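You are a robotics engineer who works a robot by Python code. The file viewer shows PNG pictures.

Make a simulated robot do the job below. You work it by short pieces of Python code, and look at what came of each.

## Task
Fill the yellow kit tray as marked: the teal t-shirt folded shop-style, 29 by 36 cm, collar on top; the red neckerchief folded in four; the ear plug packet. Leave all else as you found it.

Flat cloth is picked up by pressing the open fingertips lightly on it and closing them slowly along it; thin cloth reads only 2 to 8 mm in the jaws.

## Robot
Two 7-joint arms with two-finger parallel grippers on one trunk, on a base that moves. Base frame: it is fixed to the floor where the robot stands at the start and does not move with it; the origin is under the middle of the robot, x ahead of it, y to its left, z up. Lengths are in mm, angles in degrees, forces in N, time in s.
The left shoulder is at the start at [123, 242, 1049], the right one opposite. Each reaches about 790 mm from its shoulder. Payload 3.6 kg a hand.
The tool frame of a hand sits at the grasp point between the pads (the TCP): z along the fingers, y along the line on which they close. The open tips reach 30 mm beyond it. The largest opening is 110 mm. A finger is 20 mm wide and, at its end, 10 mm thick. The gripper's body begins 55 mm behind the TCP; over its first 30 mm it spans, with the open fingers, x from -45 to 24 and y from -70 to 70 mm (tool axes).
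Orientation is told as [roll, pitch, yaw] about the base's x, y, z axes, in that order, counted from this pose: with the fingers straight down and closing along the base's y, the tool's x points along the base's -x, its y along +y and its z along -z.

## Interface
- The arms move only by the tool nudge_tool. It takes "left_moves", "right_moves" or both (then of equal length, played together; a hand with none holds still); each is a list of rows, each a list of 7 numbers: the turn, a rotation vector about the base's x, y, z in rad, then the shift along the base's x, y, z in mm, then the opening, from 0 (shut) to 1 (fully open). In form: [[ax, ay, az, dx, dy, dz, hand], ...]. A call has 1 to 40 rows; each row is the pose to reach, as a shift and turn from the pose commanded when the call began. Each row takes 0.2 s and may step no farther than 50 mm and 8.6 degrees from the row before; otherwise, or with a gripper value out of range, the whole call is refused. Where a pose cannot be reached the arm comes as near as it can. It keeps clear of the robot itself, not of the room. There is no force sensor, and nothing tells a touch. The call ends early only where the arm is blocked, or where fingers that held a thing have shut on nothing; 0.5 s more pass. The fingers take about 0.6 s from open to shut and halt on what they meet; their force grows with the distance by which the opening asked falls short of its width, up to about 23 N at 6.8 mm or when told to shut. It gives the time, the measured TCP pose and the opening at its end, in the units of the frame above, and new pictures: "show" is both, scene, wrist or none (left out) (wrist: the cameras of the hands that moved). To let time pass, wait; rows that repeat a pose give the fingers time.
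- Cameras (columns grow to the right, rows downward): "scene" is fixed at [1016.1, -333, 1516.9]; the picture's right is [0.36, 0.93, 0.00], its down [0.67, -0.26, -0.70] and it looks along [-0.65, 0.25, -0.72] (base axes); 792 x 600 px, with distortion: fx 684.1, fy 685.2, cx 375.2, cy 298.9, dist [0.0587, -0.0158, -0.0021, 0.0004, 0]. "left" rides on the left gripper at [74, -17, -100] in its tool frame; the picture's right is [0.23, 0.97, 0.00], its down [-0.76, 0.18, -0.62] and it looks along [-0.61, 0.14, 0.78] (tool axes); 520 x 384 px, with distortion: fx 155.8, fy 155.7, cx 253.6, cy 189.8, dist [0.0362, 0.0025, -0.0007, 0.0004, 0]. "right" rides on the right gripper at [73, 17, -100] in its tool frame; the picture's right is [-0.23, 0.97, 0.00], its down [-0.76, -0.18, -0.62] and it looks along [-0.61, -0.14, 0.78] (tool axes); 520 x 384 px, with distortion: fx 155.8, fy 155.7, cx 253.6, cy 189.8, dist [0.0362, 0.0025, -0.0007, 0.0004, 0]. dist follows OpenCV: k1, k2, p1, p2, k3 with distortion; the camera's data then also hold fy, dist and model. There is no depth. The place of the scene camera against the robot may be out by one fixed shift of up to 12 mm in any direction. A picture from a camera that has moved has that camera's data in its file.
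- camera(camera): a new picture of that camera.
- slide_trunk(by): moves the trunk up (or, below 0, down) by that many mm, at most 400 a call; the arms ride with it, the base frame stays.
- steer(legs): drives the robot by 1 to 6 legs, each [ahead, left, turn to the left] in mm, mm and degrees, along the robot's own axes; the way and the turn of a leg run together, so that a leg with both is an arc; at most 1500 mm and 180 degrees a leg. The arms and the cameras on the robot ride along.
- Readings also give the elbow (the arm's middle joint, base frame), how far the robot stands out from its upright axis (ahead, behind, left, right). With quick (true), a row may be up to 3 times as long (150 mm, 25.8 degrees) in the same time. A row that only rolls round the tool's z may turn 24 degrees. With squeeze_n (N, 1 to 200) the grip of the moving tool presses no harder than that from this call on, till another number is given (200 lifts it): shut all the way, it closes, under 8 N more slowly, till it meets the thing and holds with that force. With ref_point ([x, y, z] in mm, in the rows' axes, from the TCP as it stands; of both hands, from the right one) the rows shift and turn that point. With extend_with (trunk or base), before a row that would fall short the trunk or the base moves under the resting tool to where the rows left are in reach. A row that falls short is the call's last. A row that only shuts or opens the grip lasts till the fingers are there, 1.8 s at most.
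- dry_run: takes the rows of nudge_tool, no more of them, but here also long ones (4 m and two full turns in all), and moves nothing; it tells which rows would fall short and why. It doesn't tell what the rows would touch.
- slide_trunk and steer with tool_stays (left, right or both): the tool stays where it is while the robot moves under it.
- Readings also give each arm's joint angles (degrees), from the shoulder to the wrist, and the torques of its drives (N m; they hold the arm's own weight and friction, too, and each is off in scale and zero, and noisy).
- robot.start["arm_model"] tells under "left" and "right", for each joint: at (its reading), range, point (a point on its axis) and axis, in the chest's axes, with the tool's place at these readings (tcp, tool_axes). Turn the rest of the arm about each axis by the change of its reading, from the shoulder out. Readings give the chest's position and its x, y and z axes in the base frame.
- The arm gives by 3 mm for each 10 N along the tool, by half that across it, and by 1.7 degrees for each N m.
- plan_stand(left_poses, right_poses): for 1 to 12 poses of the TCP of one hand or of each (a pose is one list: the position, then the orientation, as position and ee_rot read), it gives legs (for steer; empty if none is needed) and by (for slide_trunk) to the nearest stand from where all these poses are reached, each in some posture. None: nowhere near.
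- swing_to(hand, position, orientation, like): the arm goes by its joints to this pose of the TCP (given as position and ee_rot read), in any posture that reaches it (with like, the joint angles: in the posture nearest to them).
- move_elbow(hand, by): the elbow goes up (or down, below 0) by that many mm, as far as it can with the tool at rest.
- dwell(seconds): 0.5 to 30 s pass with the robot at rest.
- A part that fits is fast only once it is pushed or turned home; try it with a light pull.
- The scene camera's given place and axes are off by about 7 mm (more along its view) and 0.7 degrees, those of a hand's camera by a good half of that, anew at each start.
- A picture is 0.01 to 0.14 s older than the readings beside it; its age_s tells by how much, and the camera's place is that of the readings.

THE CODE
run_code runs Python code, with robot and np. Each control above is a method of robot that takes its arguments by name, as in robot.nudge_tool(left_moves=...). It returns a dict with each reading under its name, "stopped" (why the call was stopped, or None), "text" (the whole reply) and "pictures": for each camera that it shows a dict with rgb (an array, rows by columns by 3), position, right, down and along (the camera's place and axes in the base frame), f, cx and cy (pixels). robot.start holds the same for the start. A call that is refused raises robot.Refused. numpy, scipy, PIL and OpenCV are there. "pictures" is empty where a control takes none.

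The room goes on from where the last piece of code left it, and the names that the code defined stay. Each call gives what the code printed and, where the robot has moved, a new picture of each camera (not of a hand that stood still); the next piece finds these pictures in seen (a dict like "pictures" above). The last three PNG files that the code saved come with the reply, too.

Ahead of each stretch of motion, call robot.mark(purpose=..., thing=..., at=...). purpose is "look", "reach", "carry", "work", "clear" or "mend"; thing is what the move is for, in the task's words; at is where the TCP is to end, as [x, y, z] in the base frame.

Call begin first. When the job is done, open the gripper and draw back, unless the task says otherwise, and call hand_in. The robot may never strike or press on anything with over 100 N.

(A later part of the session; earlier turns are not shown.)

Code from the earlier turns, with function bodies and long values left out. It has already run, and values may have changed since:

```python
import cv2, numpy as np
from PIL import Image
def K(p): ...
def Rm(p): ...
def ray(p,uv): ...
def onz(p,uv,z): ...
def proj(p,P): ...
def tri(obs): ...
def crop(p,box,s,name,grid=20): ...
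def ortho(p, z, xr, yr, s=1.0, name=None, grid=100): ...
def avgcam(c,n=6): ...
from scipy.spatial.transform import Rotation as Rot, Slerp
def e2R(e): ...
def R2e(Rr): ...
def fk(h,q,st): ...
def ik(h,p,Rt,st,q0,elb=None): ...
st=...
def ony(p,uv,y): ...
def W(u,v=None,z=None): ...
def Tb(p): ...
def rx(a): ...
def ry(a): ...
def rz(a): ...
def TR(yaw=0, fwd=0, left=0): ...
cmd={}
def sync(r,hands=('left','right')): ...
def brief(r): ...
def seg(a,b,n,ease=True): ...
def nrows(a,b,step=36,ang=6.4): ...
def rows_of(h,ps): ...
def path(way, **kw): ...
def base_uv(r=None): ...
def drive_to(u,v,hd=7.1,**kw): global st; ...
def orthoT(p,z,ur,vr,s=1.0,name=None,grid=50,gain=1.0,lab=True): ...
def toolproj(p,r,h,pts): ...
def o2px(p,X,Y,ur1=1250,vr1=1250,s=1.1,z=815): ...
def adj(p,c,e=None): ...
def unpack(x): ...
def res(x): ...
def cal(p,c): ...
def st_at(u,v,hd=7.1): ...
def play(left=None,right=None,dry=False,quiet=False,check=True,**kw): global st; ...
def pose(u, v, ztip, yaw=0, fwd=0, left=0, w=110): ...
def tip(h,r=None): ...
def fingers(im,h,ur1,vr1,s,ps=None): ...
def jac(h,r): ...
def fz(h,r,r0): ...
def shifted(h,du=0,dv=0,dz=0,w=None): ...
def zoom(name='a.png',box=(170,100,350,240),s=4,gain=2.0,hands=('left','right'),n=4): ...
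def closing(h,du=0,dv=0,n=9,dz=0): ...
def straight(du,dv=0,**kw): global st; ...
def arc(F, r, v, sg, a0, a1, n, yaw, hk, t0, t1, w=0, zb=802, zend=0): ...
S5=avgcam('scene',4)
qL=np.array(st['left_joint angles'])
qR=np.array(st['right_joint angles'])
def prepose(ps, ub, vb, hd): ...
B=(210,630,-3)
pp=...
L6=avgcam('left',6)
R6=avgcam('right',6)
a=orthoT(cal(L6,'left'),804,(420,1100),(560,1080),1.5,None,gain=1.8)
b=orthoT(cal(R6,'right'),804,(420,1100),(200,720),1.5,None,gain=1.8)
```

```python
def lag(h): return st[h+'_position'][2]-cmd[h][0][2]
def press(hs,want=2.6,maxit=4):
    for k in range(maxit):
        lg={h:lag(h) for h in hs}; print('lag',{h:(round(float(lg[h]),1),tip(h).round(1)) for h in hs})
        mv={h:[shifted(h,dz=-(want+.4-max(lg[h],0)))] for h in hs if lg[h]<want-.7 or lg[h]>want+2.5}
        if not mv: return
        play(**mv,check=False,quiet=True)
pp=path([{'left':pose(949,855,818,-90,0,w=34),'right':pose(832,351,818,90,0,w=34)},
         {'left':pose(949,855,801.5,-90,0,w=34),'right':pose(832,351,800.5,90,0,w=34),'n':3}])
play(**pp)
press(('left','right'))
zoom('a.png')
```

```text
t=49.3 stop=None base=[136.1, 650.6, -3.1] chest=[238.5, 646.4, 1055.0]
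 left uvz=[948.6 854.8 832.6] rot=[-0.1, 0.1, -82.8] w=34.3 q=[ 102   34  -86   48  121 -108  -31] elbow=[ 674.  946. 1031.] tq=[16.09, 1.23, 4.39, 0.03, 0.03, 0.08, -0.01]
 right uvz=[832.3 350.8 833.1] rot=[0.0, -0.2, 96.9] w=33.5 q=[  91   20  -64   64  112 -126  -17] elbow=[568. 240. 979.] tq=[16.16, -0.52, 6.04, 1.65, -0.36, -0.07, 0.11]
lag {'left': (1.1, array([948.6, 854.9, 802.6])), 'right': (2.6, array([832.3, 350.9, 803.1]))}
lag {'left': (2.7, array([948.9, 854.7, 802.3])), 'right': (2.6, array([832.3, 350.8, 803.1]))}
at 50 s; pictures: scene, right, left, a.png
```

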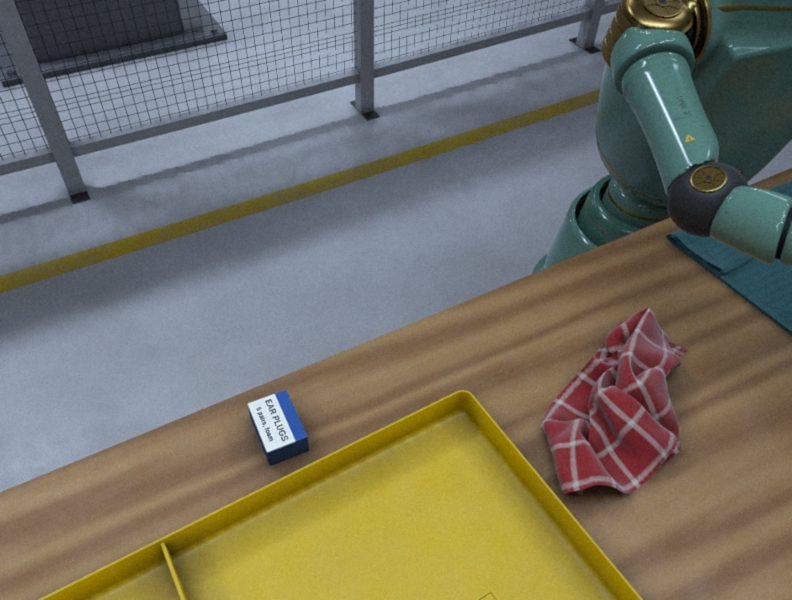

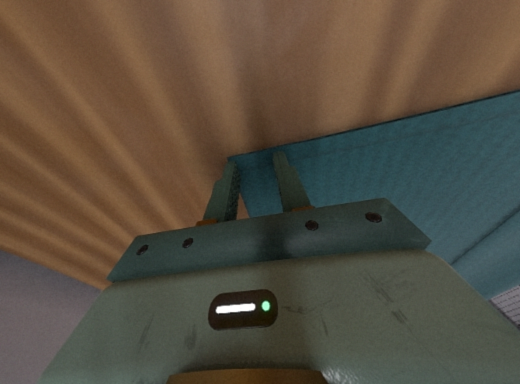

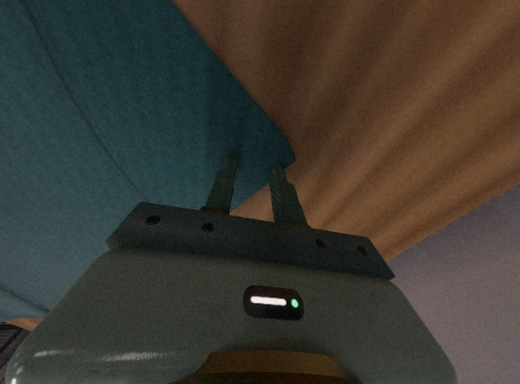

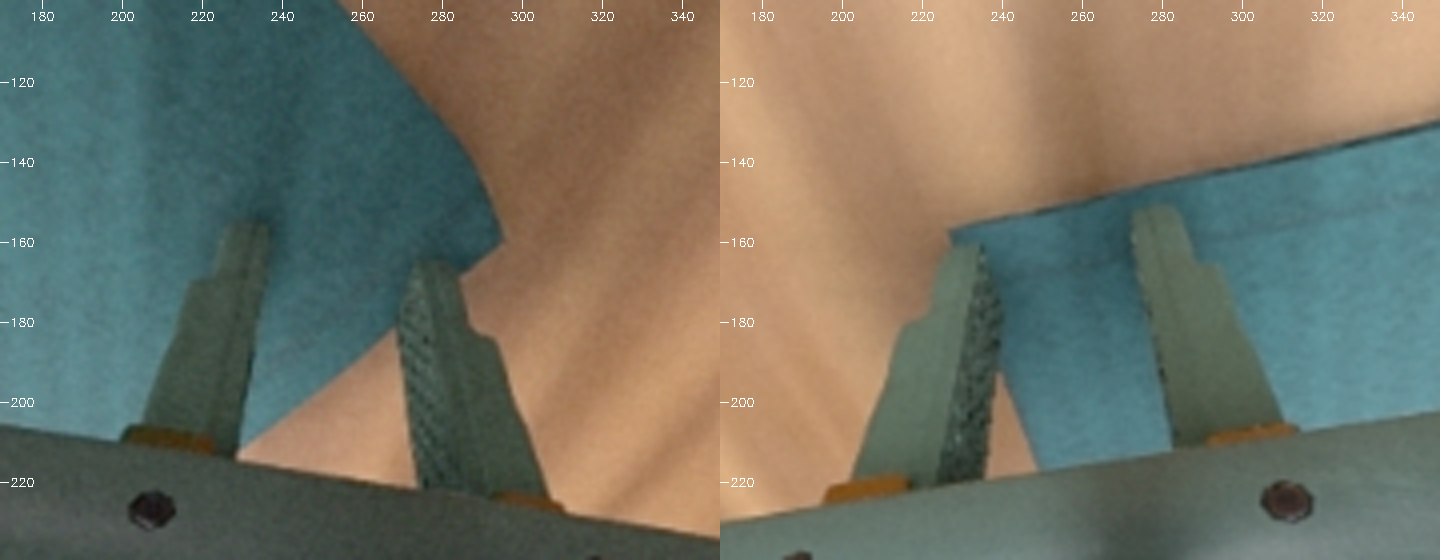

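```python
r=play(left=closing('left',du=-14,n=8),right=closing('right',du=-14,n=8),check=False)
if min(r['left_width'],r['right_width'])>1.5:
    robot.mark(purpose="work",thing="teal t-shirt: fold the far side and sleeve over the back",at=pose(603,855,824,-90,22)[0].tolist())
    Lp=arc(768,165,855,-1,0,100,10,-90,.88,0,10,zend=16); Rp=arc(768,48,351,-1,0,100,10,90,.98,0,10,zend=16)
    r=play(left=Lp,right=Rp)
zoom('a.png',(150,0,350,240),3.5)
```

```text
t=51.8 stop=None base=[136.1, 650.6, -3.1] chest=[238.7, 646.1, 1054.7]
 left uvz=[935.1 855.  832.8] rot=[0.1, -0.2, -82.7] w=3.5 q=[ 102   38  -86   56  121 -108  -27] elbow=[ 668.  966. 1030.] tq=[13.98, 0.21, 3.91, -0.33, 0.21, -0.22, -0.1]
 right uvz=[818.5 351.5 832.8] rot=[-0.4, 0.0, 97.0] w=5.4 q=[  90   22  -65   70  113 -126  -14] elbow=[560. 226. 976.] tq=[15.05, 0.33, 6.04, 1.29, -0.14, -0.32, 0.13]
t=54.3 stop=None base=[136.1, 650.6, -3.1] chest=[239.8, 646.3, 1053.8]
 left uvz=[734.4 855.1 974.6] rot=[9.7, 0.3, -82.6] w=3.5 q=[ 127   68  -91  122  138 -120   15] elbow=[ 559. 1097. 1098.] tq=[9.67, -3.0, 6.26, -2.24, -0.07, 0.01, -0.12]
 right uvz=[754.4 351.1 877.7] rot=[-9.9, -0.1, 97.1] w=5.4 q=[  90   37  -64  100  116 -126    1] elbow=[518. 162. 984.] tq=[15.62, 0.18, 8.06, 0.97, -0.33, -0.32, 0.1]
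at 55 s; pictures: scene, right, left, a.png
```

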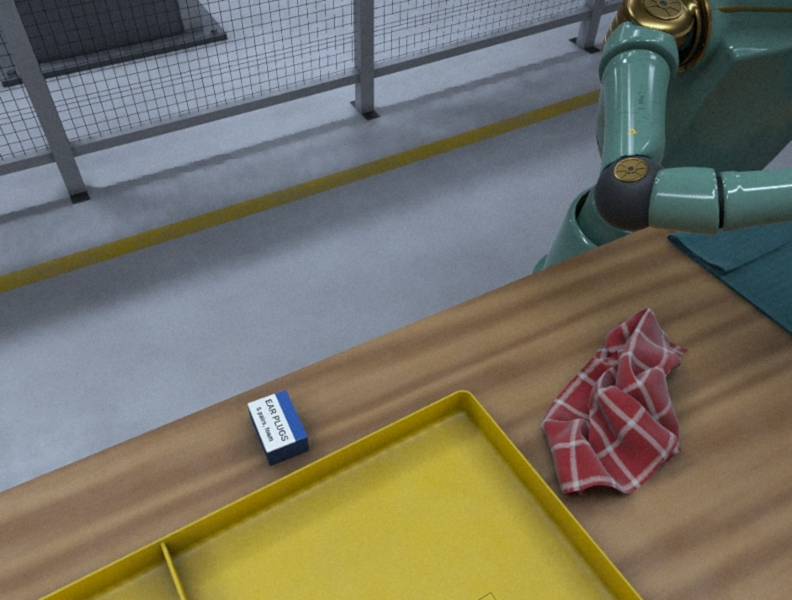

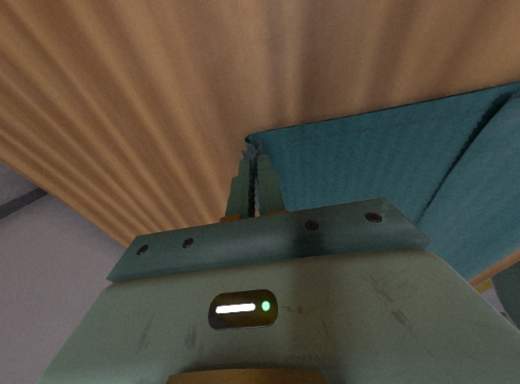

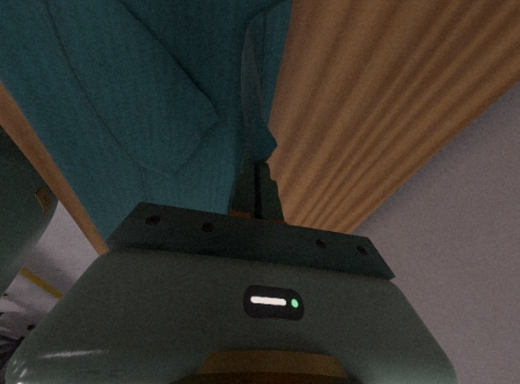

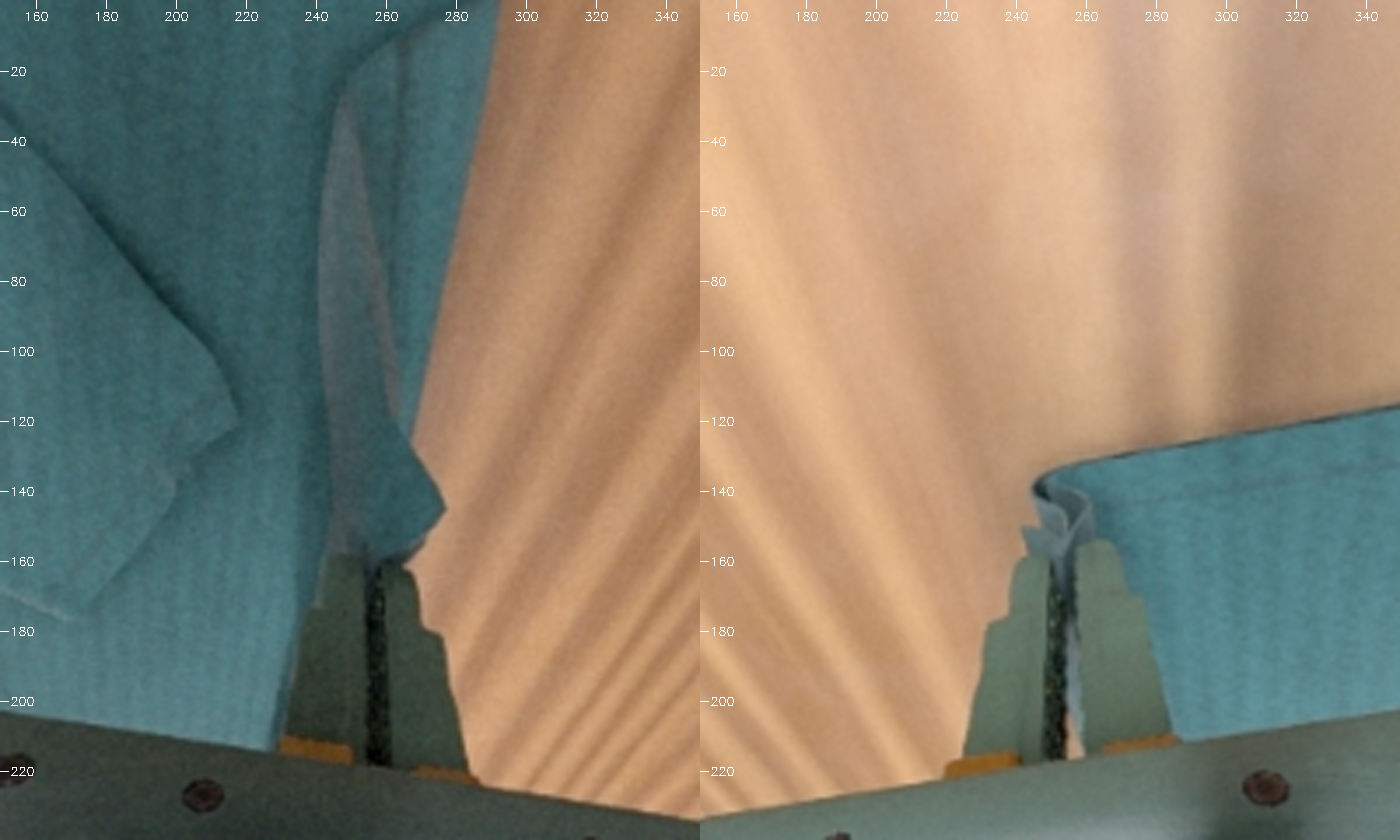

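```python
r=drive_to(122,520,-8,tool_stays='both')
Lp=arc(768,165,855,-1,100,180,8,-90,.88,10,24,zend=22); Rp=arc(768,48,351,-1,100,180,8,90,.98,10,26,zend=18)
r=play(left=Lp,right=Rp)
L5=avgcam('left',4); R5=avgcam('right',4)
a=orthoT(cal(L5,'left'),808,(440,840),(700,1100),2,None,gain=1.8); b=orthoT(cal(R5,'right'),808,(440,840),(200,600),2,None,gain=1.8)
Image.fromarray(np.hstack([a,b])).save('b.png')
```

```text
t=59.0 stop=None base=[53.2, 531.1, -7.9] chest=[159.4, 519.0, 1054.5]
 left uvz=[733.8 857.7 974.3] rot=[10.1, 0.0, -82.7] w=3.5 q=[ 121   79  -86   99  132 -123  -13] elbow=[ 460.  994. 1073.] tq=[9.62, -3.18, 7.09, -0.6, -0.12, 0.15, -0.04]
 right uvz=[755.4 353.3 878. ] rot=[-9.9, 0.0, 97.1] w=5.4 q=[  96    0  -64   58  101 -120  -13] elbow=[ 483.  204. 1002.] tq=[17.74, -1.59, 6.5, 2.75, -0.47, -0.14, 0.18]
base uv (array([118.4, 520.5]), -7.9)
t=61.5 stop=None base=[53.2, 531.1, -7.9] chest=[159.3, 519.2, 1055.0]
 left uvz=[590.8 854.1 851.3] rot=[24.0, 0.1, -82.9] w=3.2 q=[ 118  113 -105  143   92  -88  -17] elbow=[ 288. 1036. 1023.] tq=[1.19, -1.71, 6.18, 0.46, -0.2, 0.08, -0.04]
 right uvz=[707.  350.7 847.1] rot=[-25.8, -0.3, 97.1] w=5.4 q=[  85   14  -67   93   84 -112   -1] elbow=[446. 134. 945.] tq=[15.83, -1.56, 8.05, 2.16, -0.57, -0.29, 0.13]
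at 64 s; pictures: scene, right, left, b.png
```

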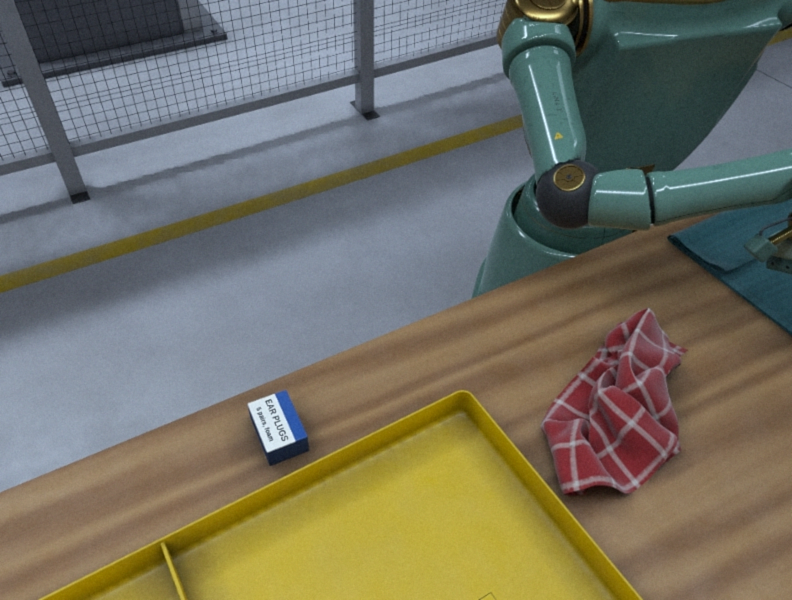

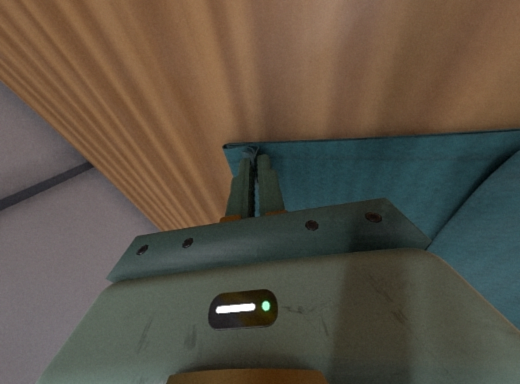

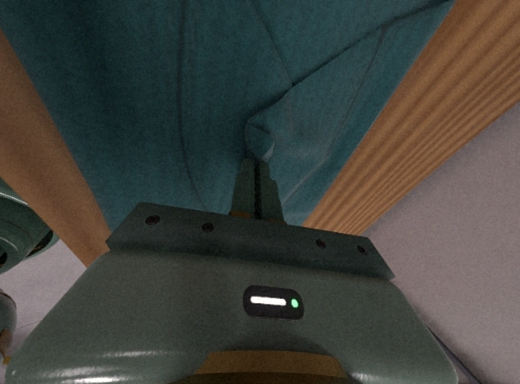

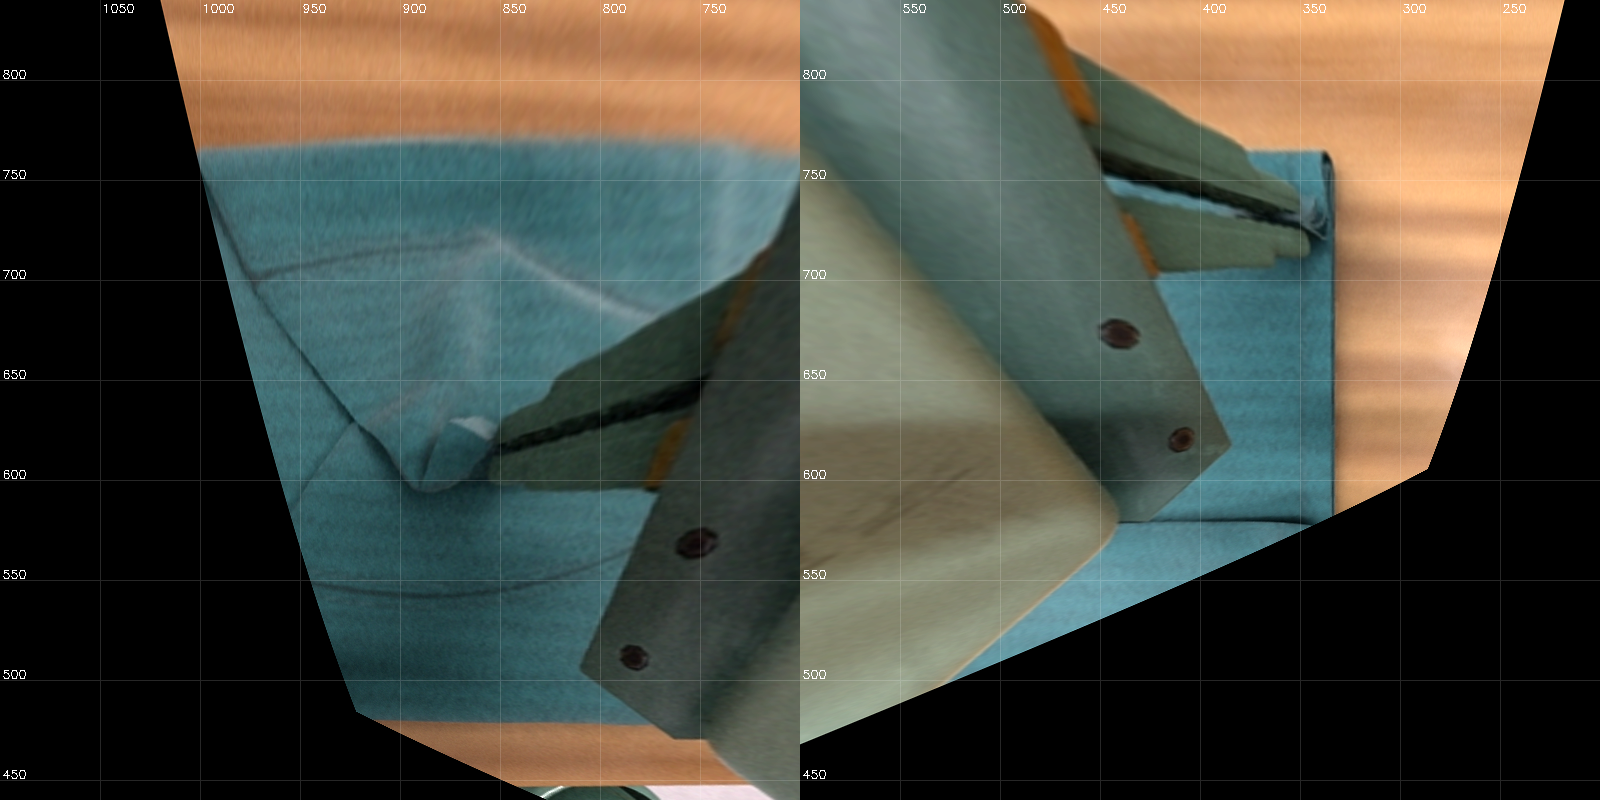

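```python
robot.mark(purpose="work",thing="teal t-shirt: let go of the far flap and smooth its edge flat",at=pose(525,866,815,-90,8)[0].tolist())
pp=path([{'left':pose(596,855,822,-90,16,w=0),'right':pose(719,351,819,90,26,w=0),'n':2},
         {'left':pose(592,855,822,-90,14,w=20),'right':pose(716,351,819,90,24,w=20),'n':2},
         {'left':pose(570,857,822,-90,10,w=22),'right':pose(692,351,819,90,22,w=22),'n':2},
         {'left':pose(570,860,848,-90,10,w=16),'right':pose(694,350,844,90,18,w=16),'n':1},
         {'left':pose(640,866,846,-90,12,w=0),'right':pose(738,348,842,90,18,w=0),'n':2,'ease':False},
         {'left':pose(652,866,819,-90,12,w=0),'right':pose(742,348,813,90,18,w=0),'n':2},
         {'left':pose(525,866,815,-90,6,w=0),'right':pose(648,348,811,90,18,w=0),'n':7}])
r=play(**pp)
L5=avgcam('left',4); R5=avgcam('right',4)
a=orthoT(cal(L5,'left'),808,(440,840),(700,1100),2,None,gain=1.8); b=orthoT(cal(R5,'right'),808,(440,840),(200,600),2,None,gain=1.8)
Image.fromarray(np.hstack([a,b])).save('b.png')
```

```text
t=68.0 stop=None base=[53.3, 531.1, -7.9] chest=[159.5, 519.0, 1054.2]
 left uvz=[522.1 865.2 845.1] rot=[6.0, 0.0, -82.9] w=0.0 q=[ 112  117  -97  144  115 -104  -16] elbow=[ 267. 1035. 1035.] tq=[-0.32, -1.47, 5.36, -0.31, 0.0, 0.08, -0.08]
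 right uvz=[638.7 347.6 839.7] rot=[-18.1, 0.0, 97.0] w=0.0 q=[  86   20  -71  105   98 -121   13] elbow=[434. 107. 950.] tq=[15.52, -0.59, 8.09, 1.42, -0.5, -0.28, 0.12]
at 68 s; pictures: scene, right, left, b.png
```

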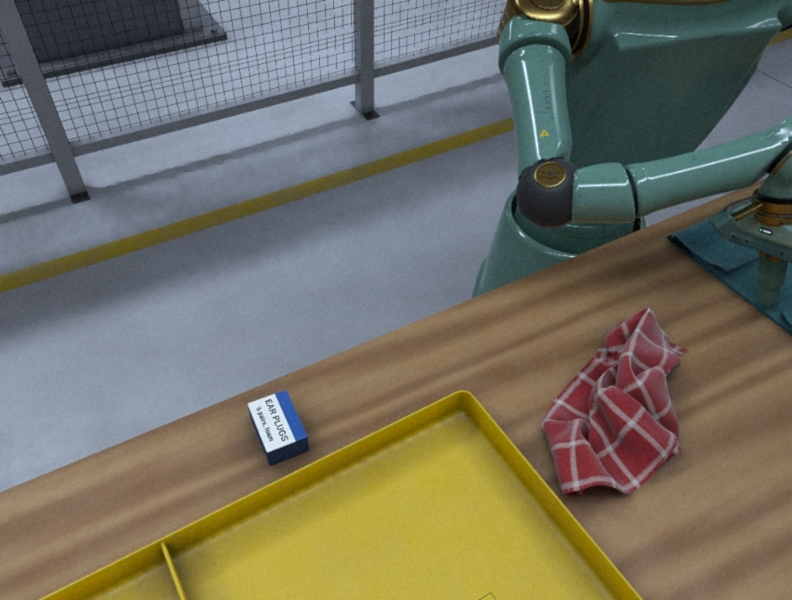

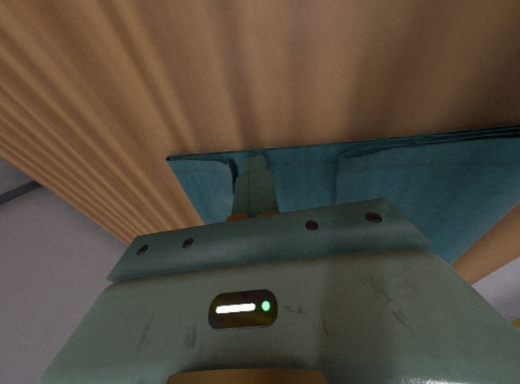

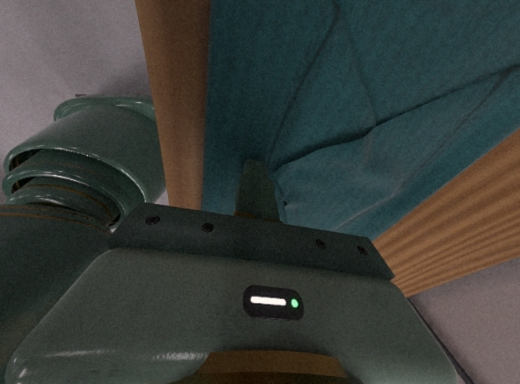

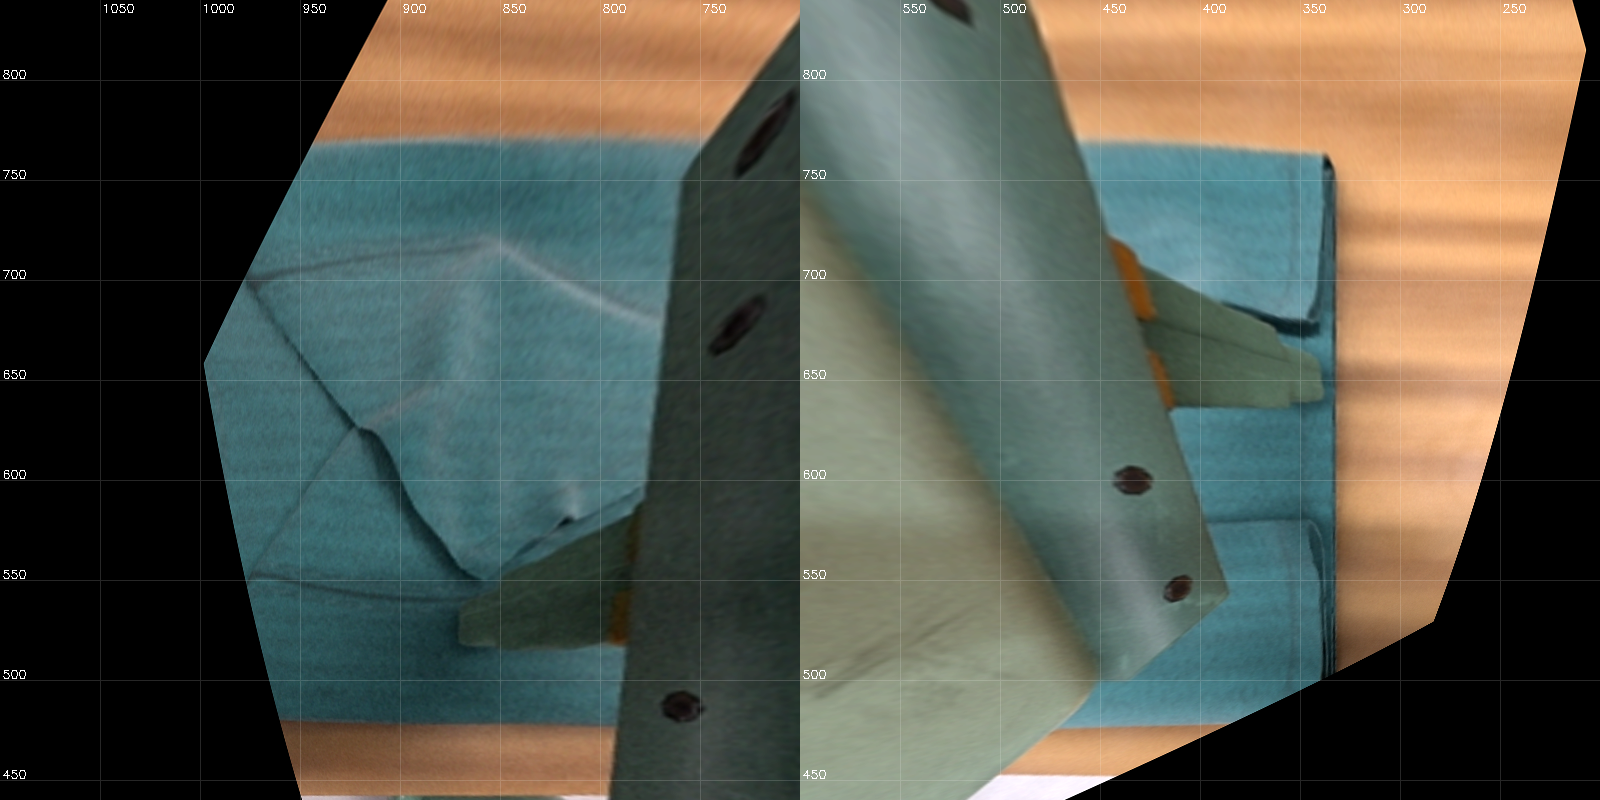

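```python
def spline(h,poses,n):
    # smooth path from the commanded pose through poses, about even speed
    from scipy.interpolate import CubicSpline, PchipInterpolator
    from scipy.spatial.transform import RotationSpline
    ps=[cmd[h]]+list(poses); P=np.array([p[0] for p in ps])
    d=[max(np.linalg.norm(a[0]-b[0]),5.5*np.degrees(Rot.from_matrix(a[1]@b[1].T).magnitude()),1) for a,b in zip(ps,ps[1:])]
    s=np.r_[0,np.cumsum(d)]; s/=s[-1]
    t=np.arange(1,n+1)/n; t=.6*t+.4*t*t*(3-2*t)
    pos=PchipInterpolator(s,Tb(P))(t); Rs=Slerp(s,Rot.from_matrix([p[1] for p in ps]))(np.clip(t,0,1)).as_matrix(); g=np.interp(t,s,[p[2] for p in ps])
    return [(W(a),b,c) for a,b,c in zip(pos,Rs,g)]
Lp=spline('left',[pose(545,850,860,-95,4,w=10),pose(690,620,880,-140,0,w=40),pose(730,369,835,-180,0,w=40)],17)
Rp=spline('right',[pose(635,350,845,80,12,w=10),pose(540,365,860,20,0,w=40),pose(512,369,835,0,0,w=40)],17)
robot.mark(purpose="reach",thing="teal t-shirt: both hem corners",at=pose(730,369,805,-180)[0].tolist())
r=play(left=Lp,right=Rp)
L7=avgcam('left',4); R7=avgcam('right',4)
a=fingers(orthoT(cal(L7,'left'),808,(440,840),(250,650),2,None,gain=1.8),'left',840,650,2); b=fingers(orthoT(cal(R7,'right'),808,(440,840),(250,650),2,None,gain=1.8),'right',840,650,2)
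Image.fromarray(np.hstack([a,b])).save('b.png')
```

```text
t=72.0 stop=None base=[53.2, 531.1, -7.9] chest=[159.4, 519.0, 1054.7]
 left uvz=[729.5 368.1 865.2] rot=[0.0, -0.3, -173.0] w=41.0 q=[ 100    1  -76   57  119 -122  -70] elbow=[ 598.  624. 1022.] tq=[18.19, 0.01, 5.69, 1.22, -0.04, 0.18, -0.02]
 right uvz=[511.9 368.9 865.1] rot=[-0.1, -0.1, 7.3] w=41.0 q=[ 111   23  -93  120  126 -105  115] elbow=[ 441.   89. 1071.] tq=[13.58, -0.43, 8.13, -0.7, -0.2, -0.11, 0.15]
at 72 s; pictures: scene, right, left, b.png
```

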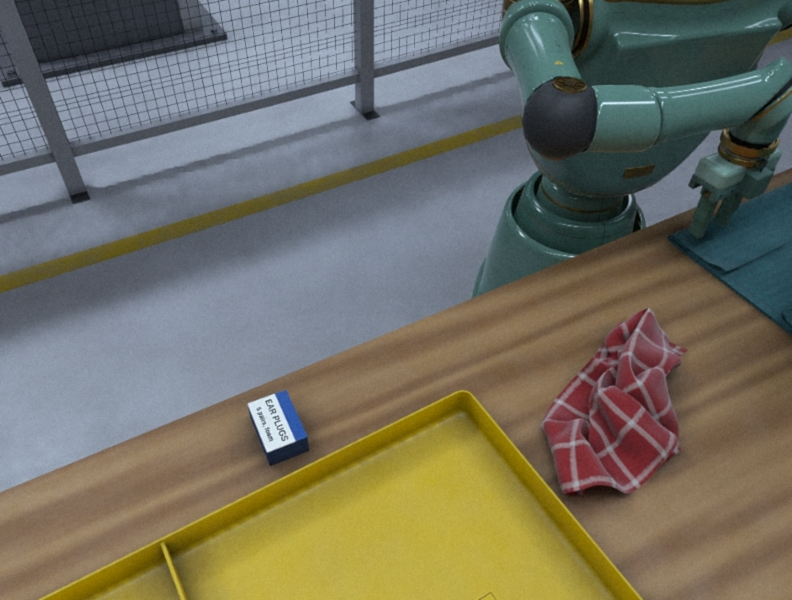

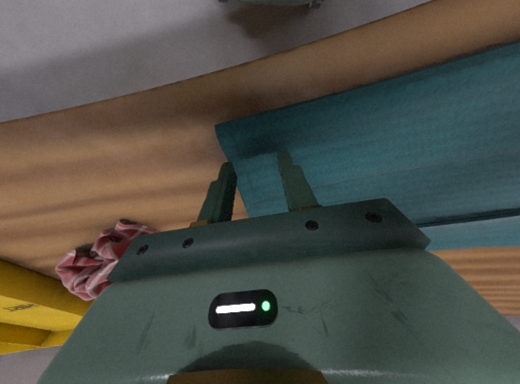

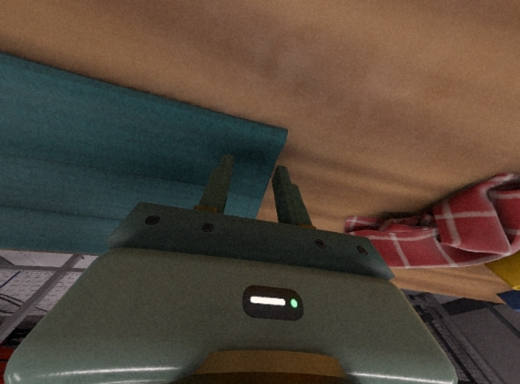

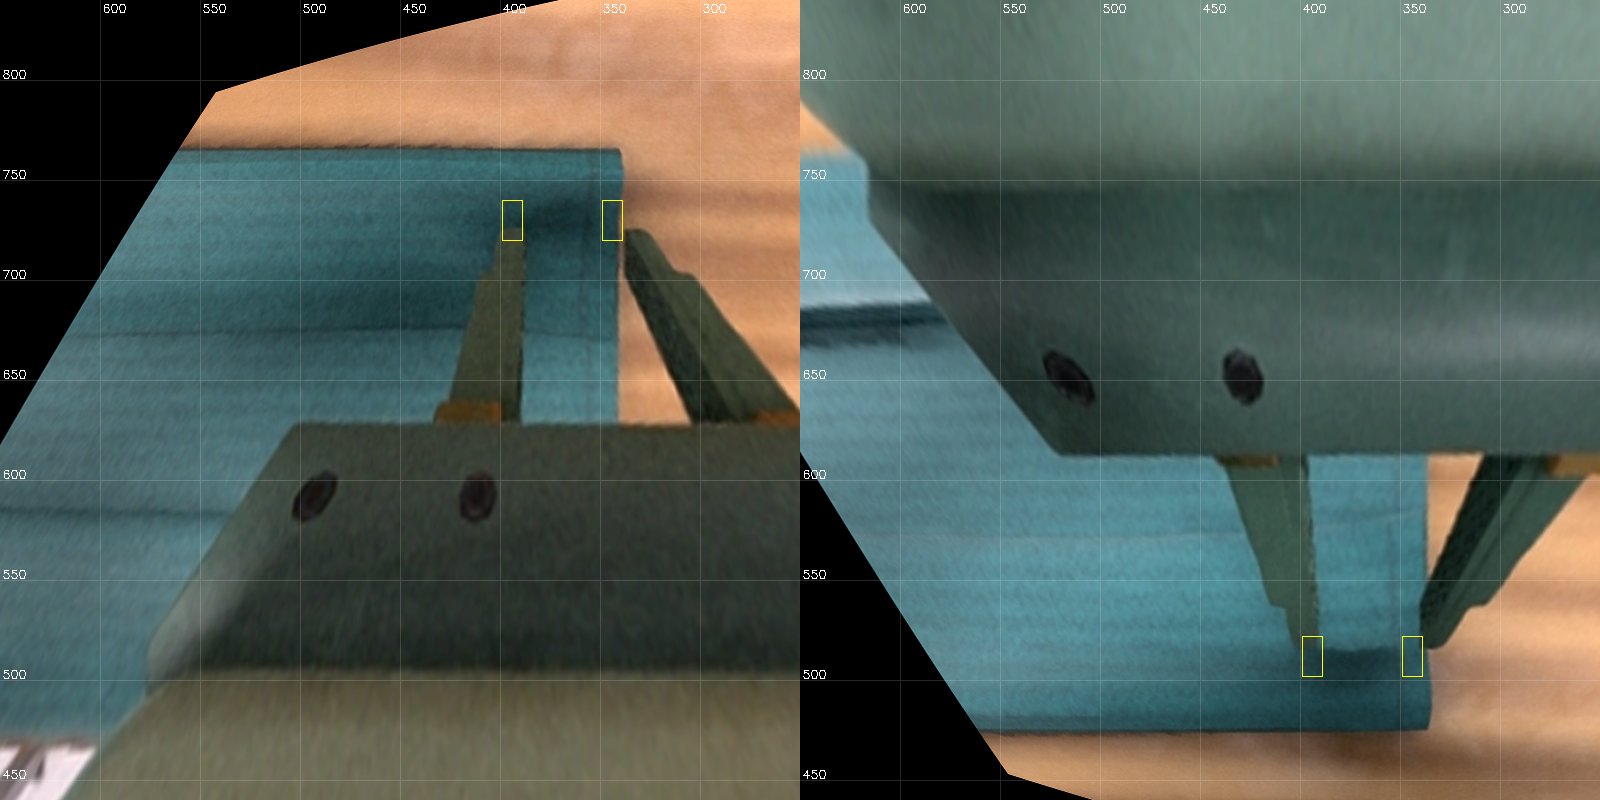

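```python
play(**path([{'left':pose(730,370,803,-180,0,w=40),'right':pose(511,369,803,0,0,w=40),'n':4}]),quiet=True)
press(('left','right'))
r=play(left=closing('left',dv=14,n=9),right=closing('right',dv=14,n=9),check=False)
zoom('a.png')
```

```text
lag {'left': (2.0, array([730. , 369.4, 805. ])), 'right': (1.7, array([510.7, 369.3, 804.7]))}
lag {'left': (2.1, array([729.8, 369.5, 805.1])), 'right': (2.6, array([510.8, 369.3, 804.3]))}
t=76.0 stop=None base=[53.2, 531.1, -7.9] chest=[158.3, 518.7, 1054.8]
 left uvz=[729.8 382.  835.6] rot=[0.3, -0.1, -173.0] w=8.4 q=[  97    5  -76   61  115 -118  -71] elbow=[ 601.  642. 1001.] tq=[14.97, 0.41, 4.08, 0.53, -0.09, -0.23, -0.1]
 right uvz=[511.2 382.2 834.8] rot=[-0.3, -0.3, 7.3] w=8.4 q=[ 108   20  -96  119  120 -103  116] elbow=[ 450.  102. 1052.] tq=[11.05, -1.26, 5.87, -0.3, -0.35, 0.26, 0.14]
at 76 s; pictures: scene, right, left, a.png
```

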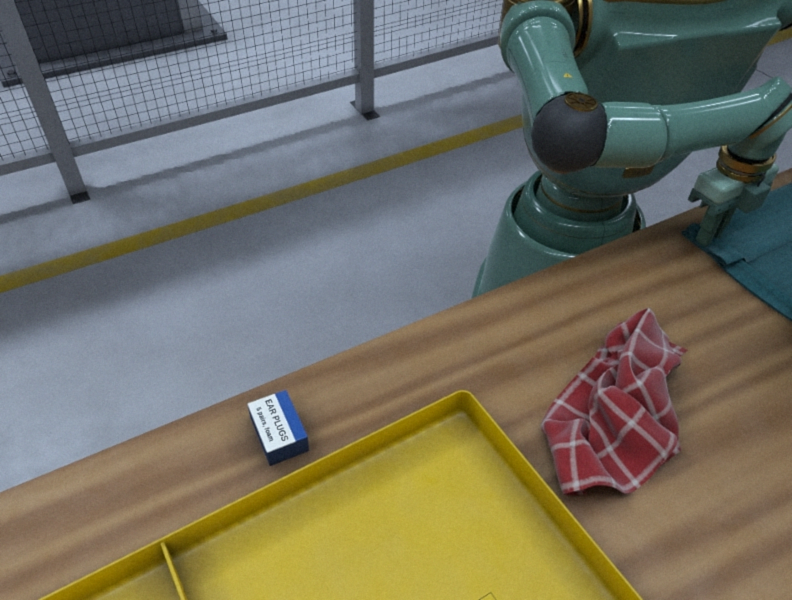

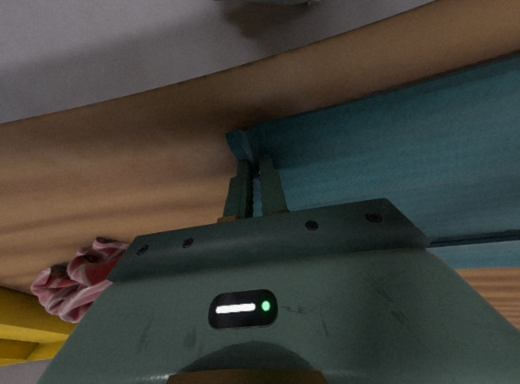

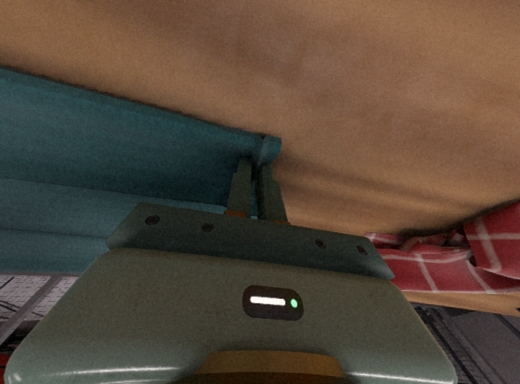

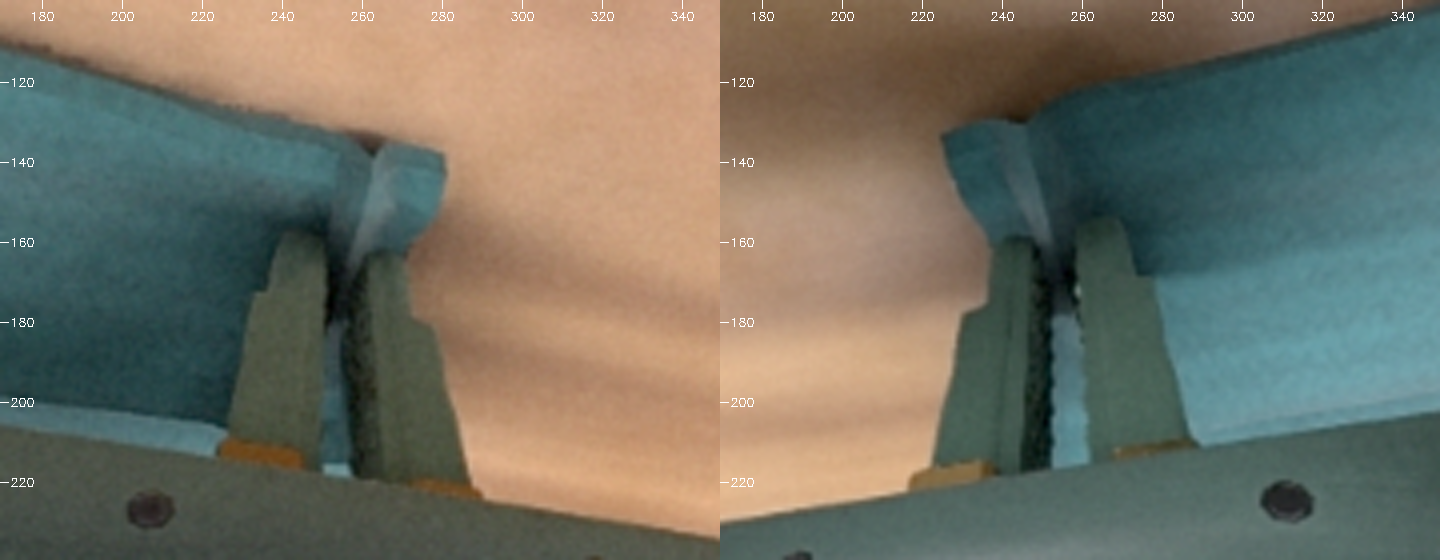

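```python
def arcv(F,r,u,a0,a1,n,yaw,t0,t1,f0=0,f1=0,hk=1,zb=805,zend=0):
    out=[]
    for i in range(1,n+1):
        t=i/n; t=.6*t+.4*t*t*(3-2*t); a=np.radians(a0+(a1-a0)*t)
        out.append(pose(u,F-r*np.cos(a),zb+zend+(r*hk-zend)*np.sin(a),yaw,f0+(f1-f0)*t,t0+(t1-t0)*t,w=0))
    return out
Lp=arcv(670,284,730,0,52,11,-180,0,0,0,8,hk=.97); Rp=arcv(670,284,511,0,52,11,0,0,0,0,8,hk=.97)
robot.mark(purpose="work",thing="teal t-shirt: fold the hem up to the shoulders",at=pose(730,951,832,-180)[0].tolist())
r=play(left=Lp,right=Rp)
```

```text
t=78.7 stop=None base=[53.2, 531.1, -7.9] chest=[159.4, 518.9, 1054.8]
 left uvz=[ 726.4  494.9 1051.5] rot=[-0.1, 8.1, -172.9] w=8.1 q=[ 123   24  -79   81  146 -137  -56] elbow=[ 602.  748. 1138.] tq=[16.45, -0.24, 6.08, -1.44, -0.03, -0.09, -0.04]
 right uvz=[ 507.   495.4 1051.8] rot=[-0.2, -7.8, 7.2] w=8.1 q=[ 139    1  -83  100  151 -111  122] elbow=[ 437.  210. 1218.] tq=[11.73, 2.96, 7.75, -3.46, -0.48, -0.15, 0.18]
at 79 s; pictures: scene, right, left
```

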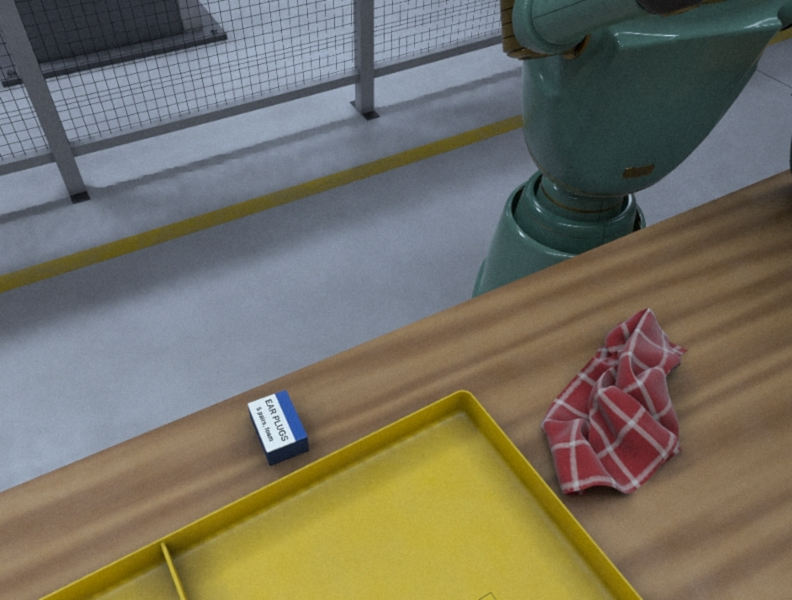

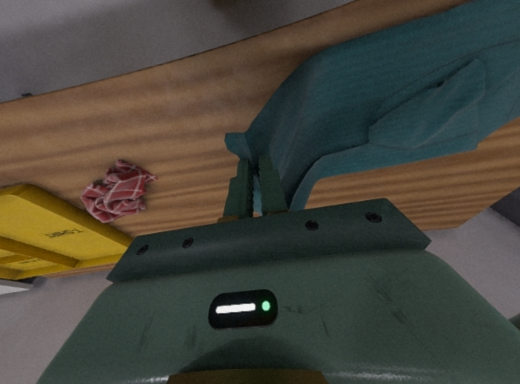

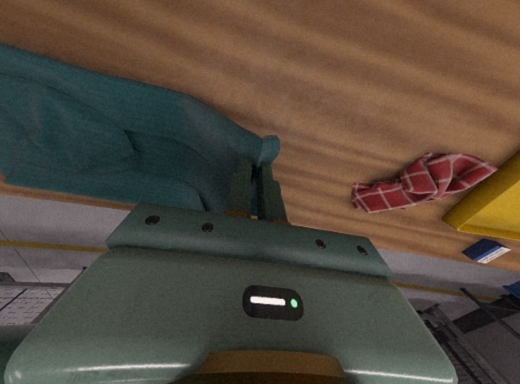

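```python
r=straight(0,352)
L8=avgcam('left',4); R8=avgcam('right',4)
a=orthoT(cal(L8,'left'),806,(420,840),(600,1100),1.6,None,gain=1.8); b=orthoT(cal(R8,'right'),806,(420,840),(600,1100),1.6,None,gain=1.8)
Image.fromarray(np.hstack([a,b])).save('b.png')
```

```text
t=86.0 stop=None base=[13.2, 885.5, -8.2] chest=[117.6, 871.8, 1055.0]
 left uvz=[ 727.9  847.6 1051.4] rot=[-0.1, 8.1, -173.2] w=8.1 q=[ 123   24  -79   80  146 -137  -56] elbow=[ 605. 1102. 1138.] tq=[16.62, 0.01, 6.1, -1.79, -0.07, -0.1, -0.05]
 right uvz=[ 509.1  849.4 1052.1] rot=[-0.1, -7.9, 6.9] w=8.1 q=[ 139    1  -83  100  151 -111  122] elbow=[ 438.  565. 1218.] tq=[11.26, 3.39, 7.79, -2.81, -0.41, -0.12, 0.13]
base uv (array([122.5, 877.1]), -8.2)
at 87 s; pictures: scene, right, left, b.png
```

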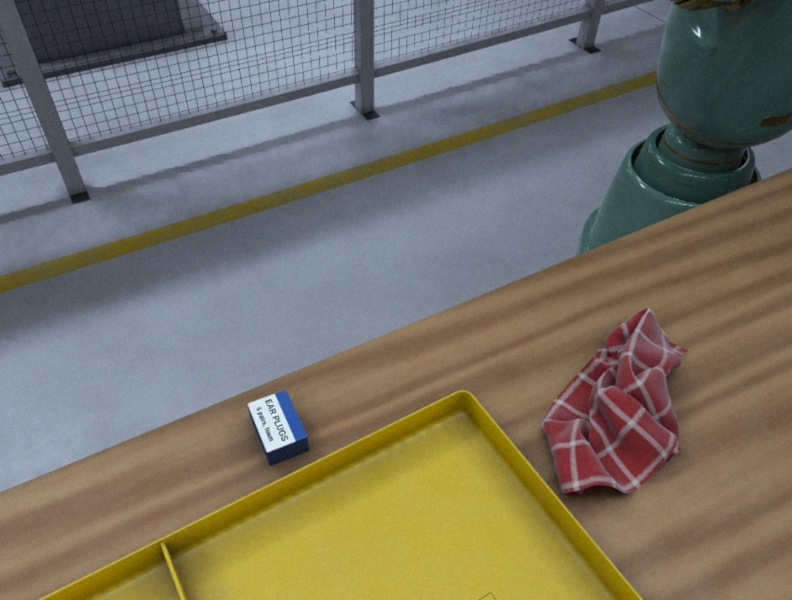

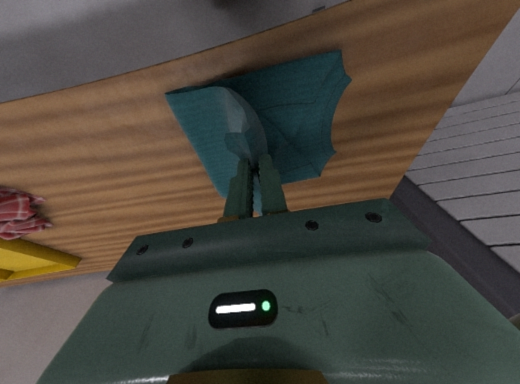

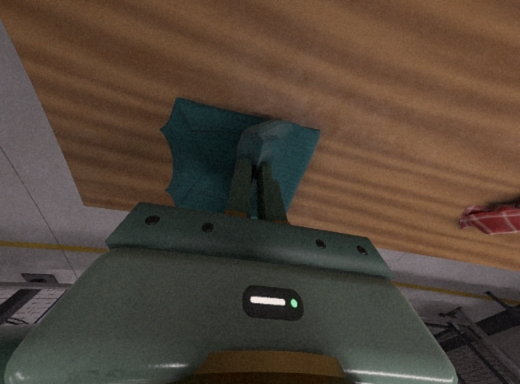

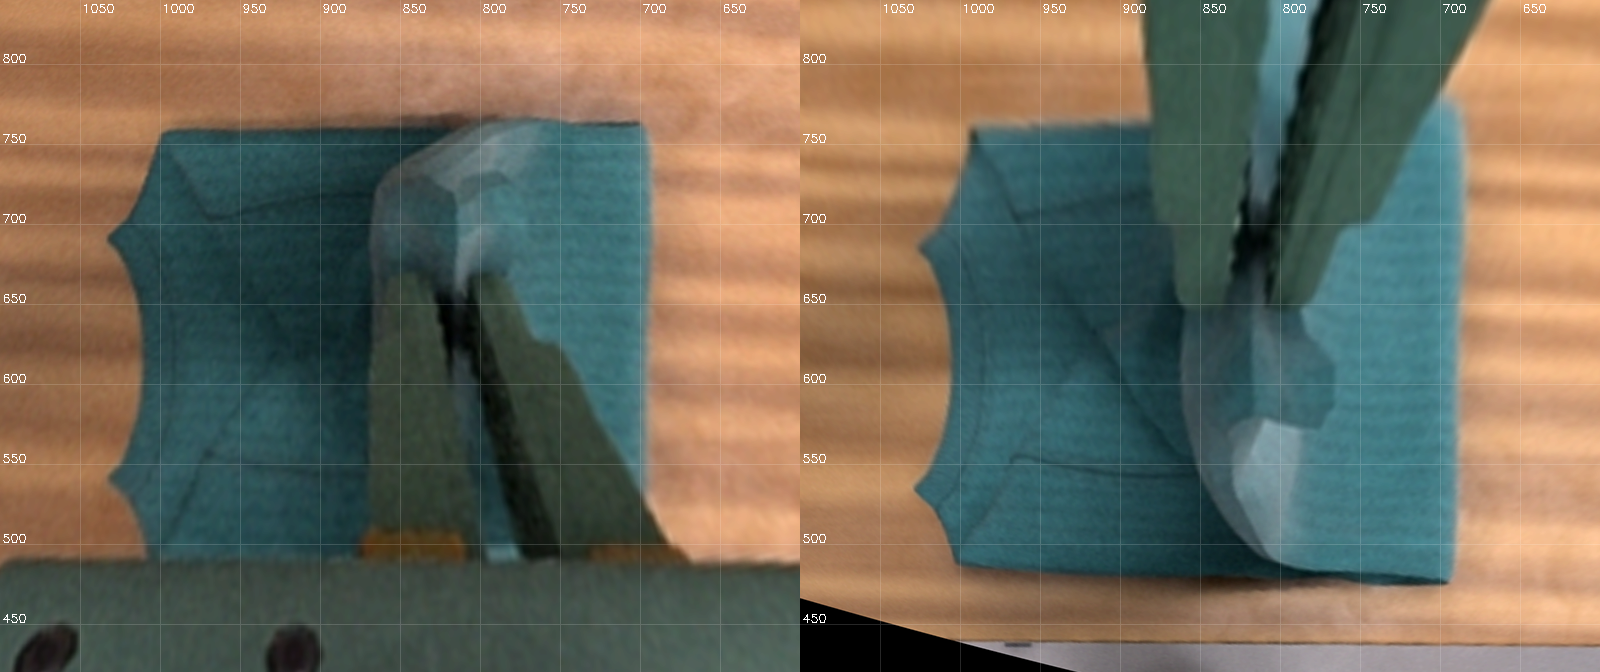

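```python
def hp(v,h,fwd=0,left=0,w=0): return {'left':pose(730,v,805+h,-180,fwd,left,w),'right':pose(511,v,805+h,0,fwd,left,w)}
wp=[hp(790,256,12,-5),hp(715,292,16,-12),hp(652,270,16,-15)]
Lp=spline('left',[w['left'] for w in wp],10); Rp=spline('right',[w['right'] for w in wp],10)
play(left=Lp,right=Rp,dry=True)
wp2=[hp(750,190,10,-12),hp(850,105,5,-12)]
play(left=Lp+[w['left'] for w in wp2],right=Rp+[w['right'] for w in wp2],dry=True)
```

```text
every row is in reach
every row is in reach
at 87 s; pictures: scene
```

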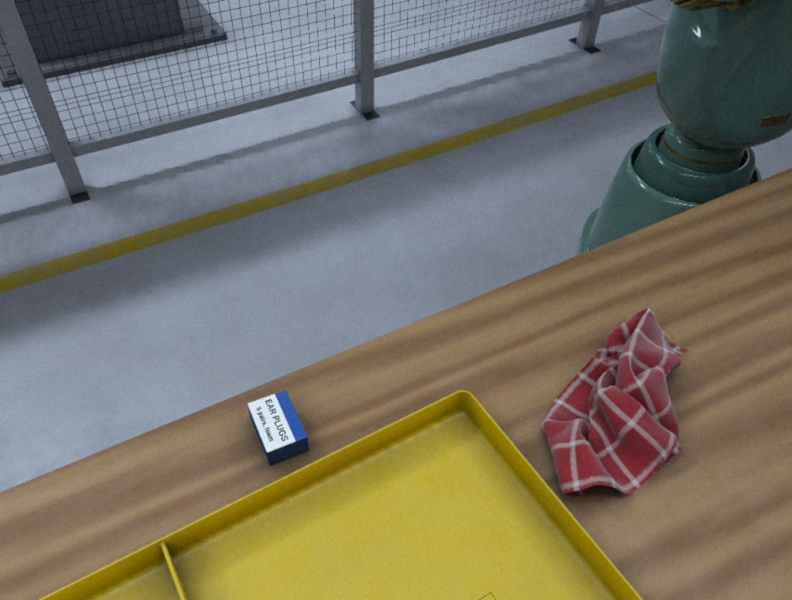

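```python
wp=[hp(790,248,12,-5),hp(715,278,16,-12),hp(648,262,16,-15)]
Lp=spline('left',[w['left'] for w in wp],11); Rp=spline('right',[w['right'] for w in wp],11)
robot.mark(purpose="mend",thing="teal t-shirt: roll the half fold back to 36 cm from the collar",at=wp[-1]['left'][0].tolist())
r=play(left=Lp,right=Rp)
def two(z,ur,vr,s,name='b.png',n=4,gain=1.8):
    global Lx,Rx
    Lx=cal(avgcam('left',n),'left'); Rx=cal(avgcam('right',n),'right')
    a=orthoT(Lx,z,ur,vr,s,None,gain=gain); b=orthoT(Rx,z,ur,vr,s,None,gain=gain)
    Image.fromarray(np.hstack([a,b])).save(name)
two(806,(420,840),(570,1070),1.6)
```

```text
t=89.6 stop=None base=[13.2, 885.6, -8.2] chest=[117.4, 872.3, 1054.4]
 left uvz=[ 722.2  656.2 1094.8] rot=[15.3, 15.4, -168.7] w=7.8 q=[ 123   -6  -68   50  120 -120  -66] elbow=[ 571.  945. 1147.] tq=[16.84, 2.3, 4.65, 0.05, -0.24, 0.33, -0.02]
 right uvz=[ 503.1  656.4 1094.5] rot=[-15.5, -15.4, 11.5] w=7.8 q=[ 148   30  -87  117  158 -128  116] elbow=[ 353.  433. 1237.] tq=[11.34, 0.1, 6.28, -3.96, -0.49, -0.56, 0.11]
at 90 s; pictures: scene, right, left, b.png
```

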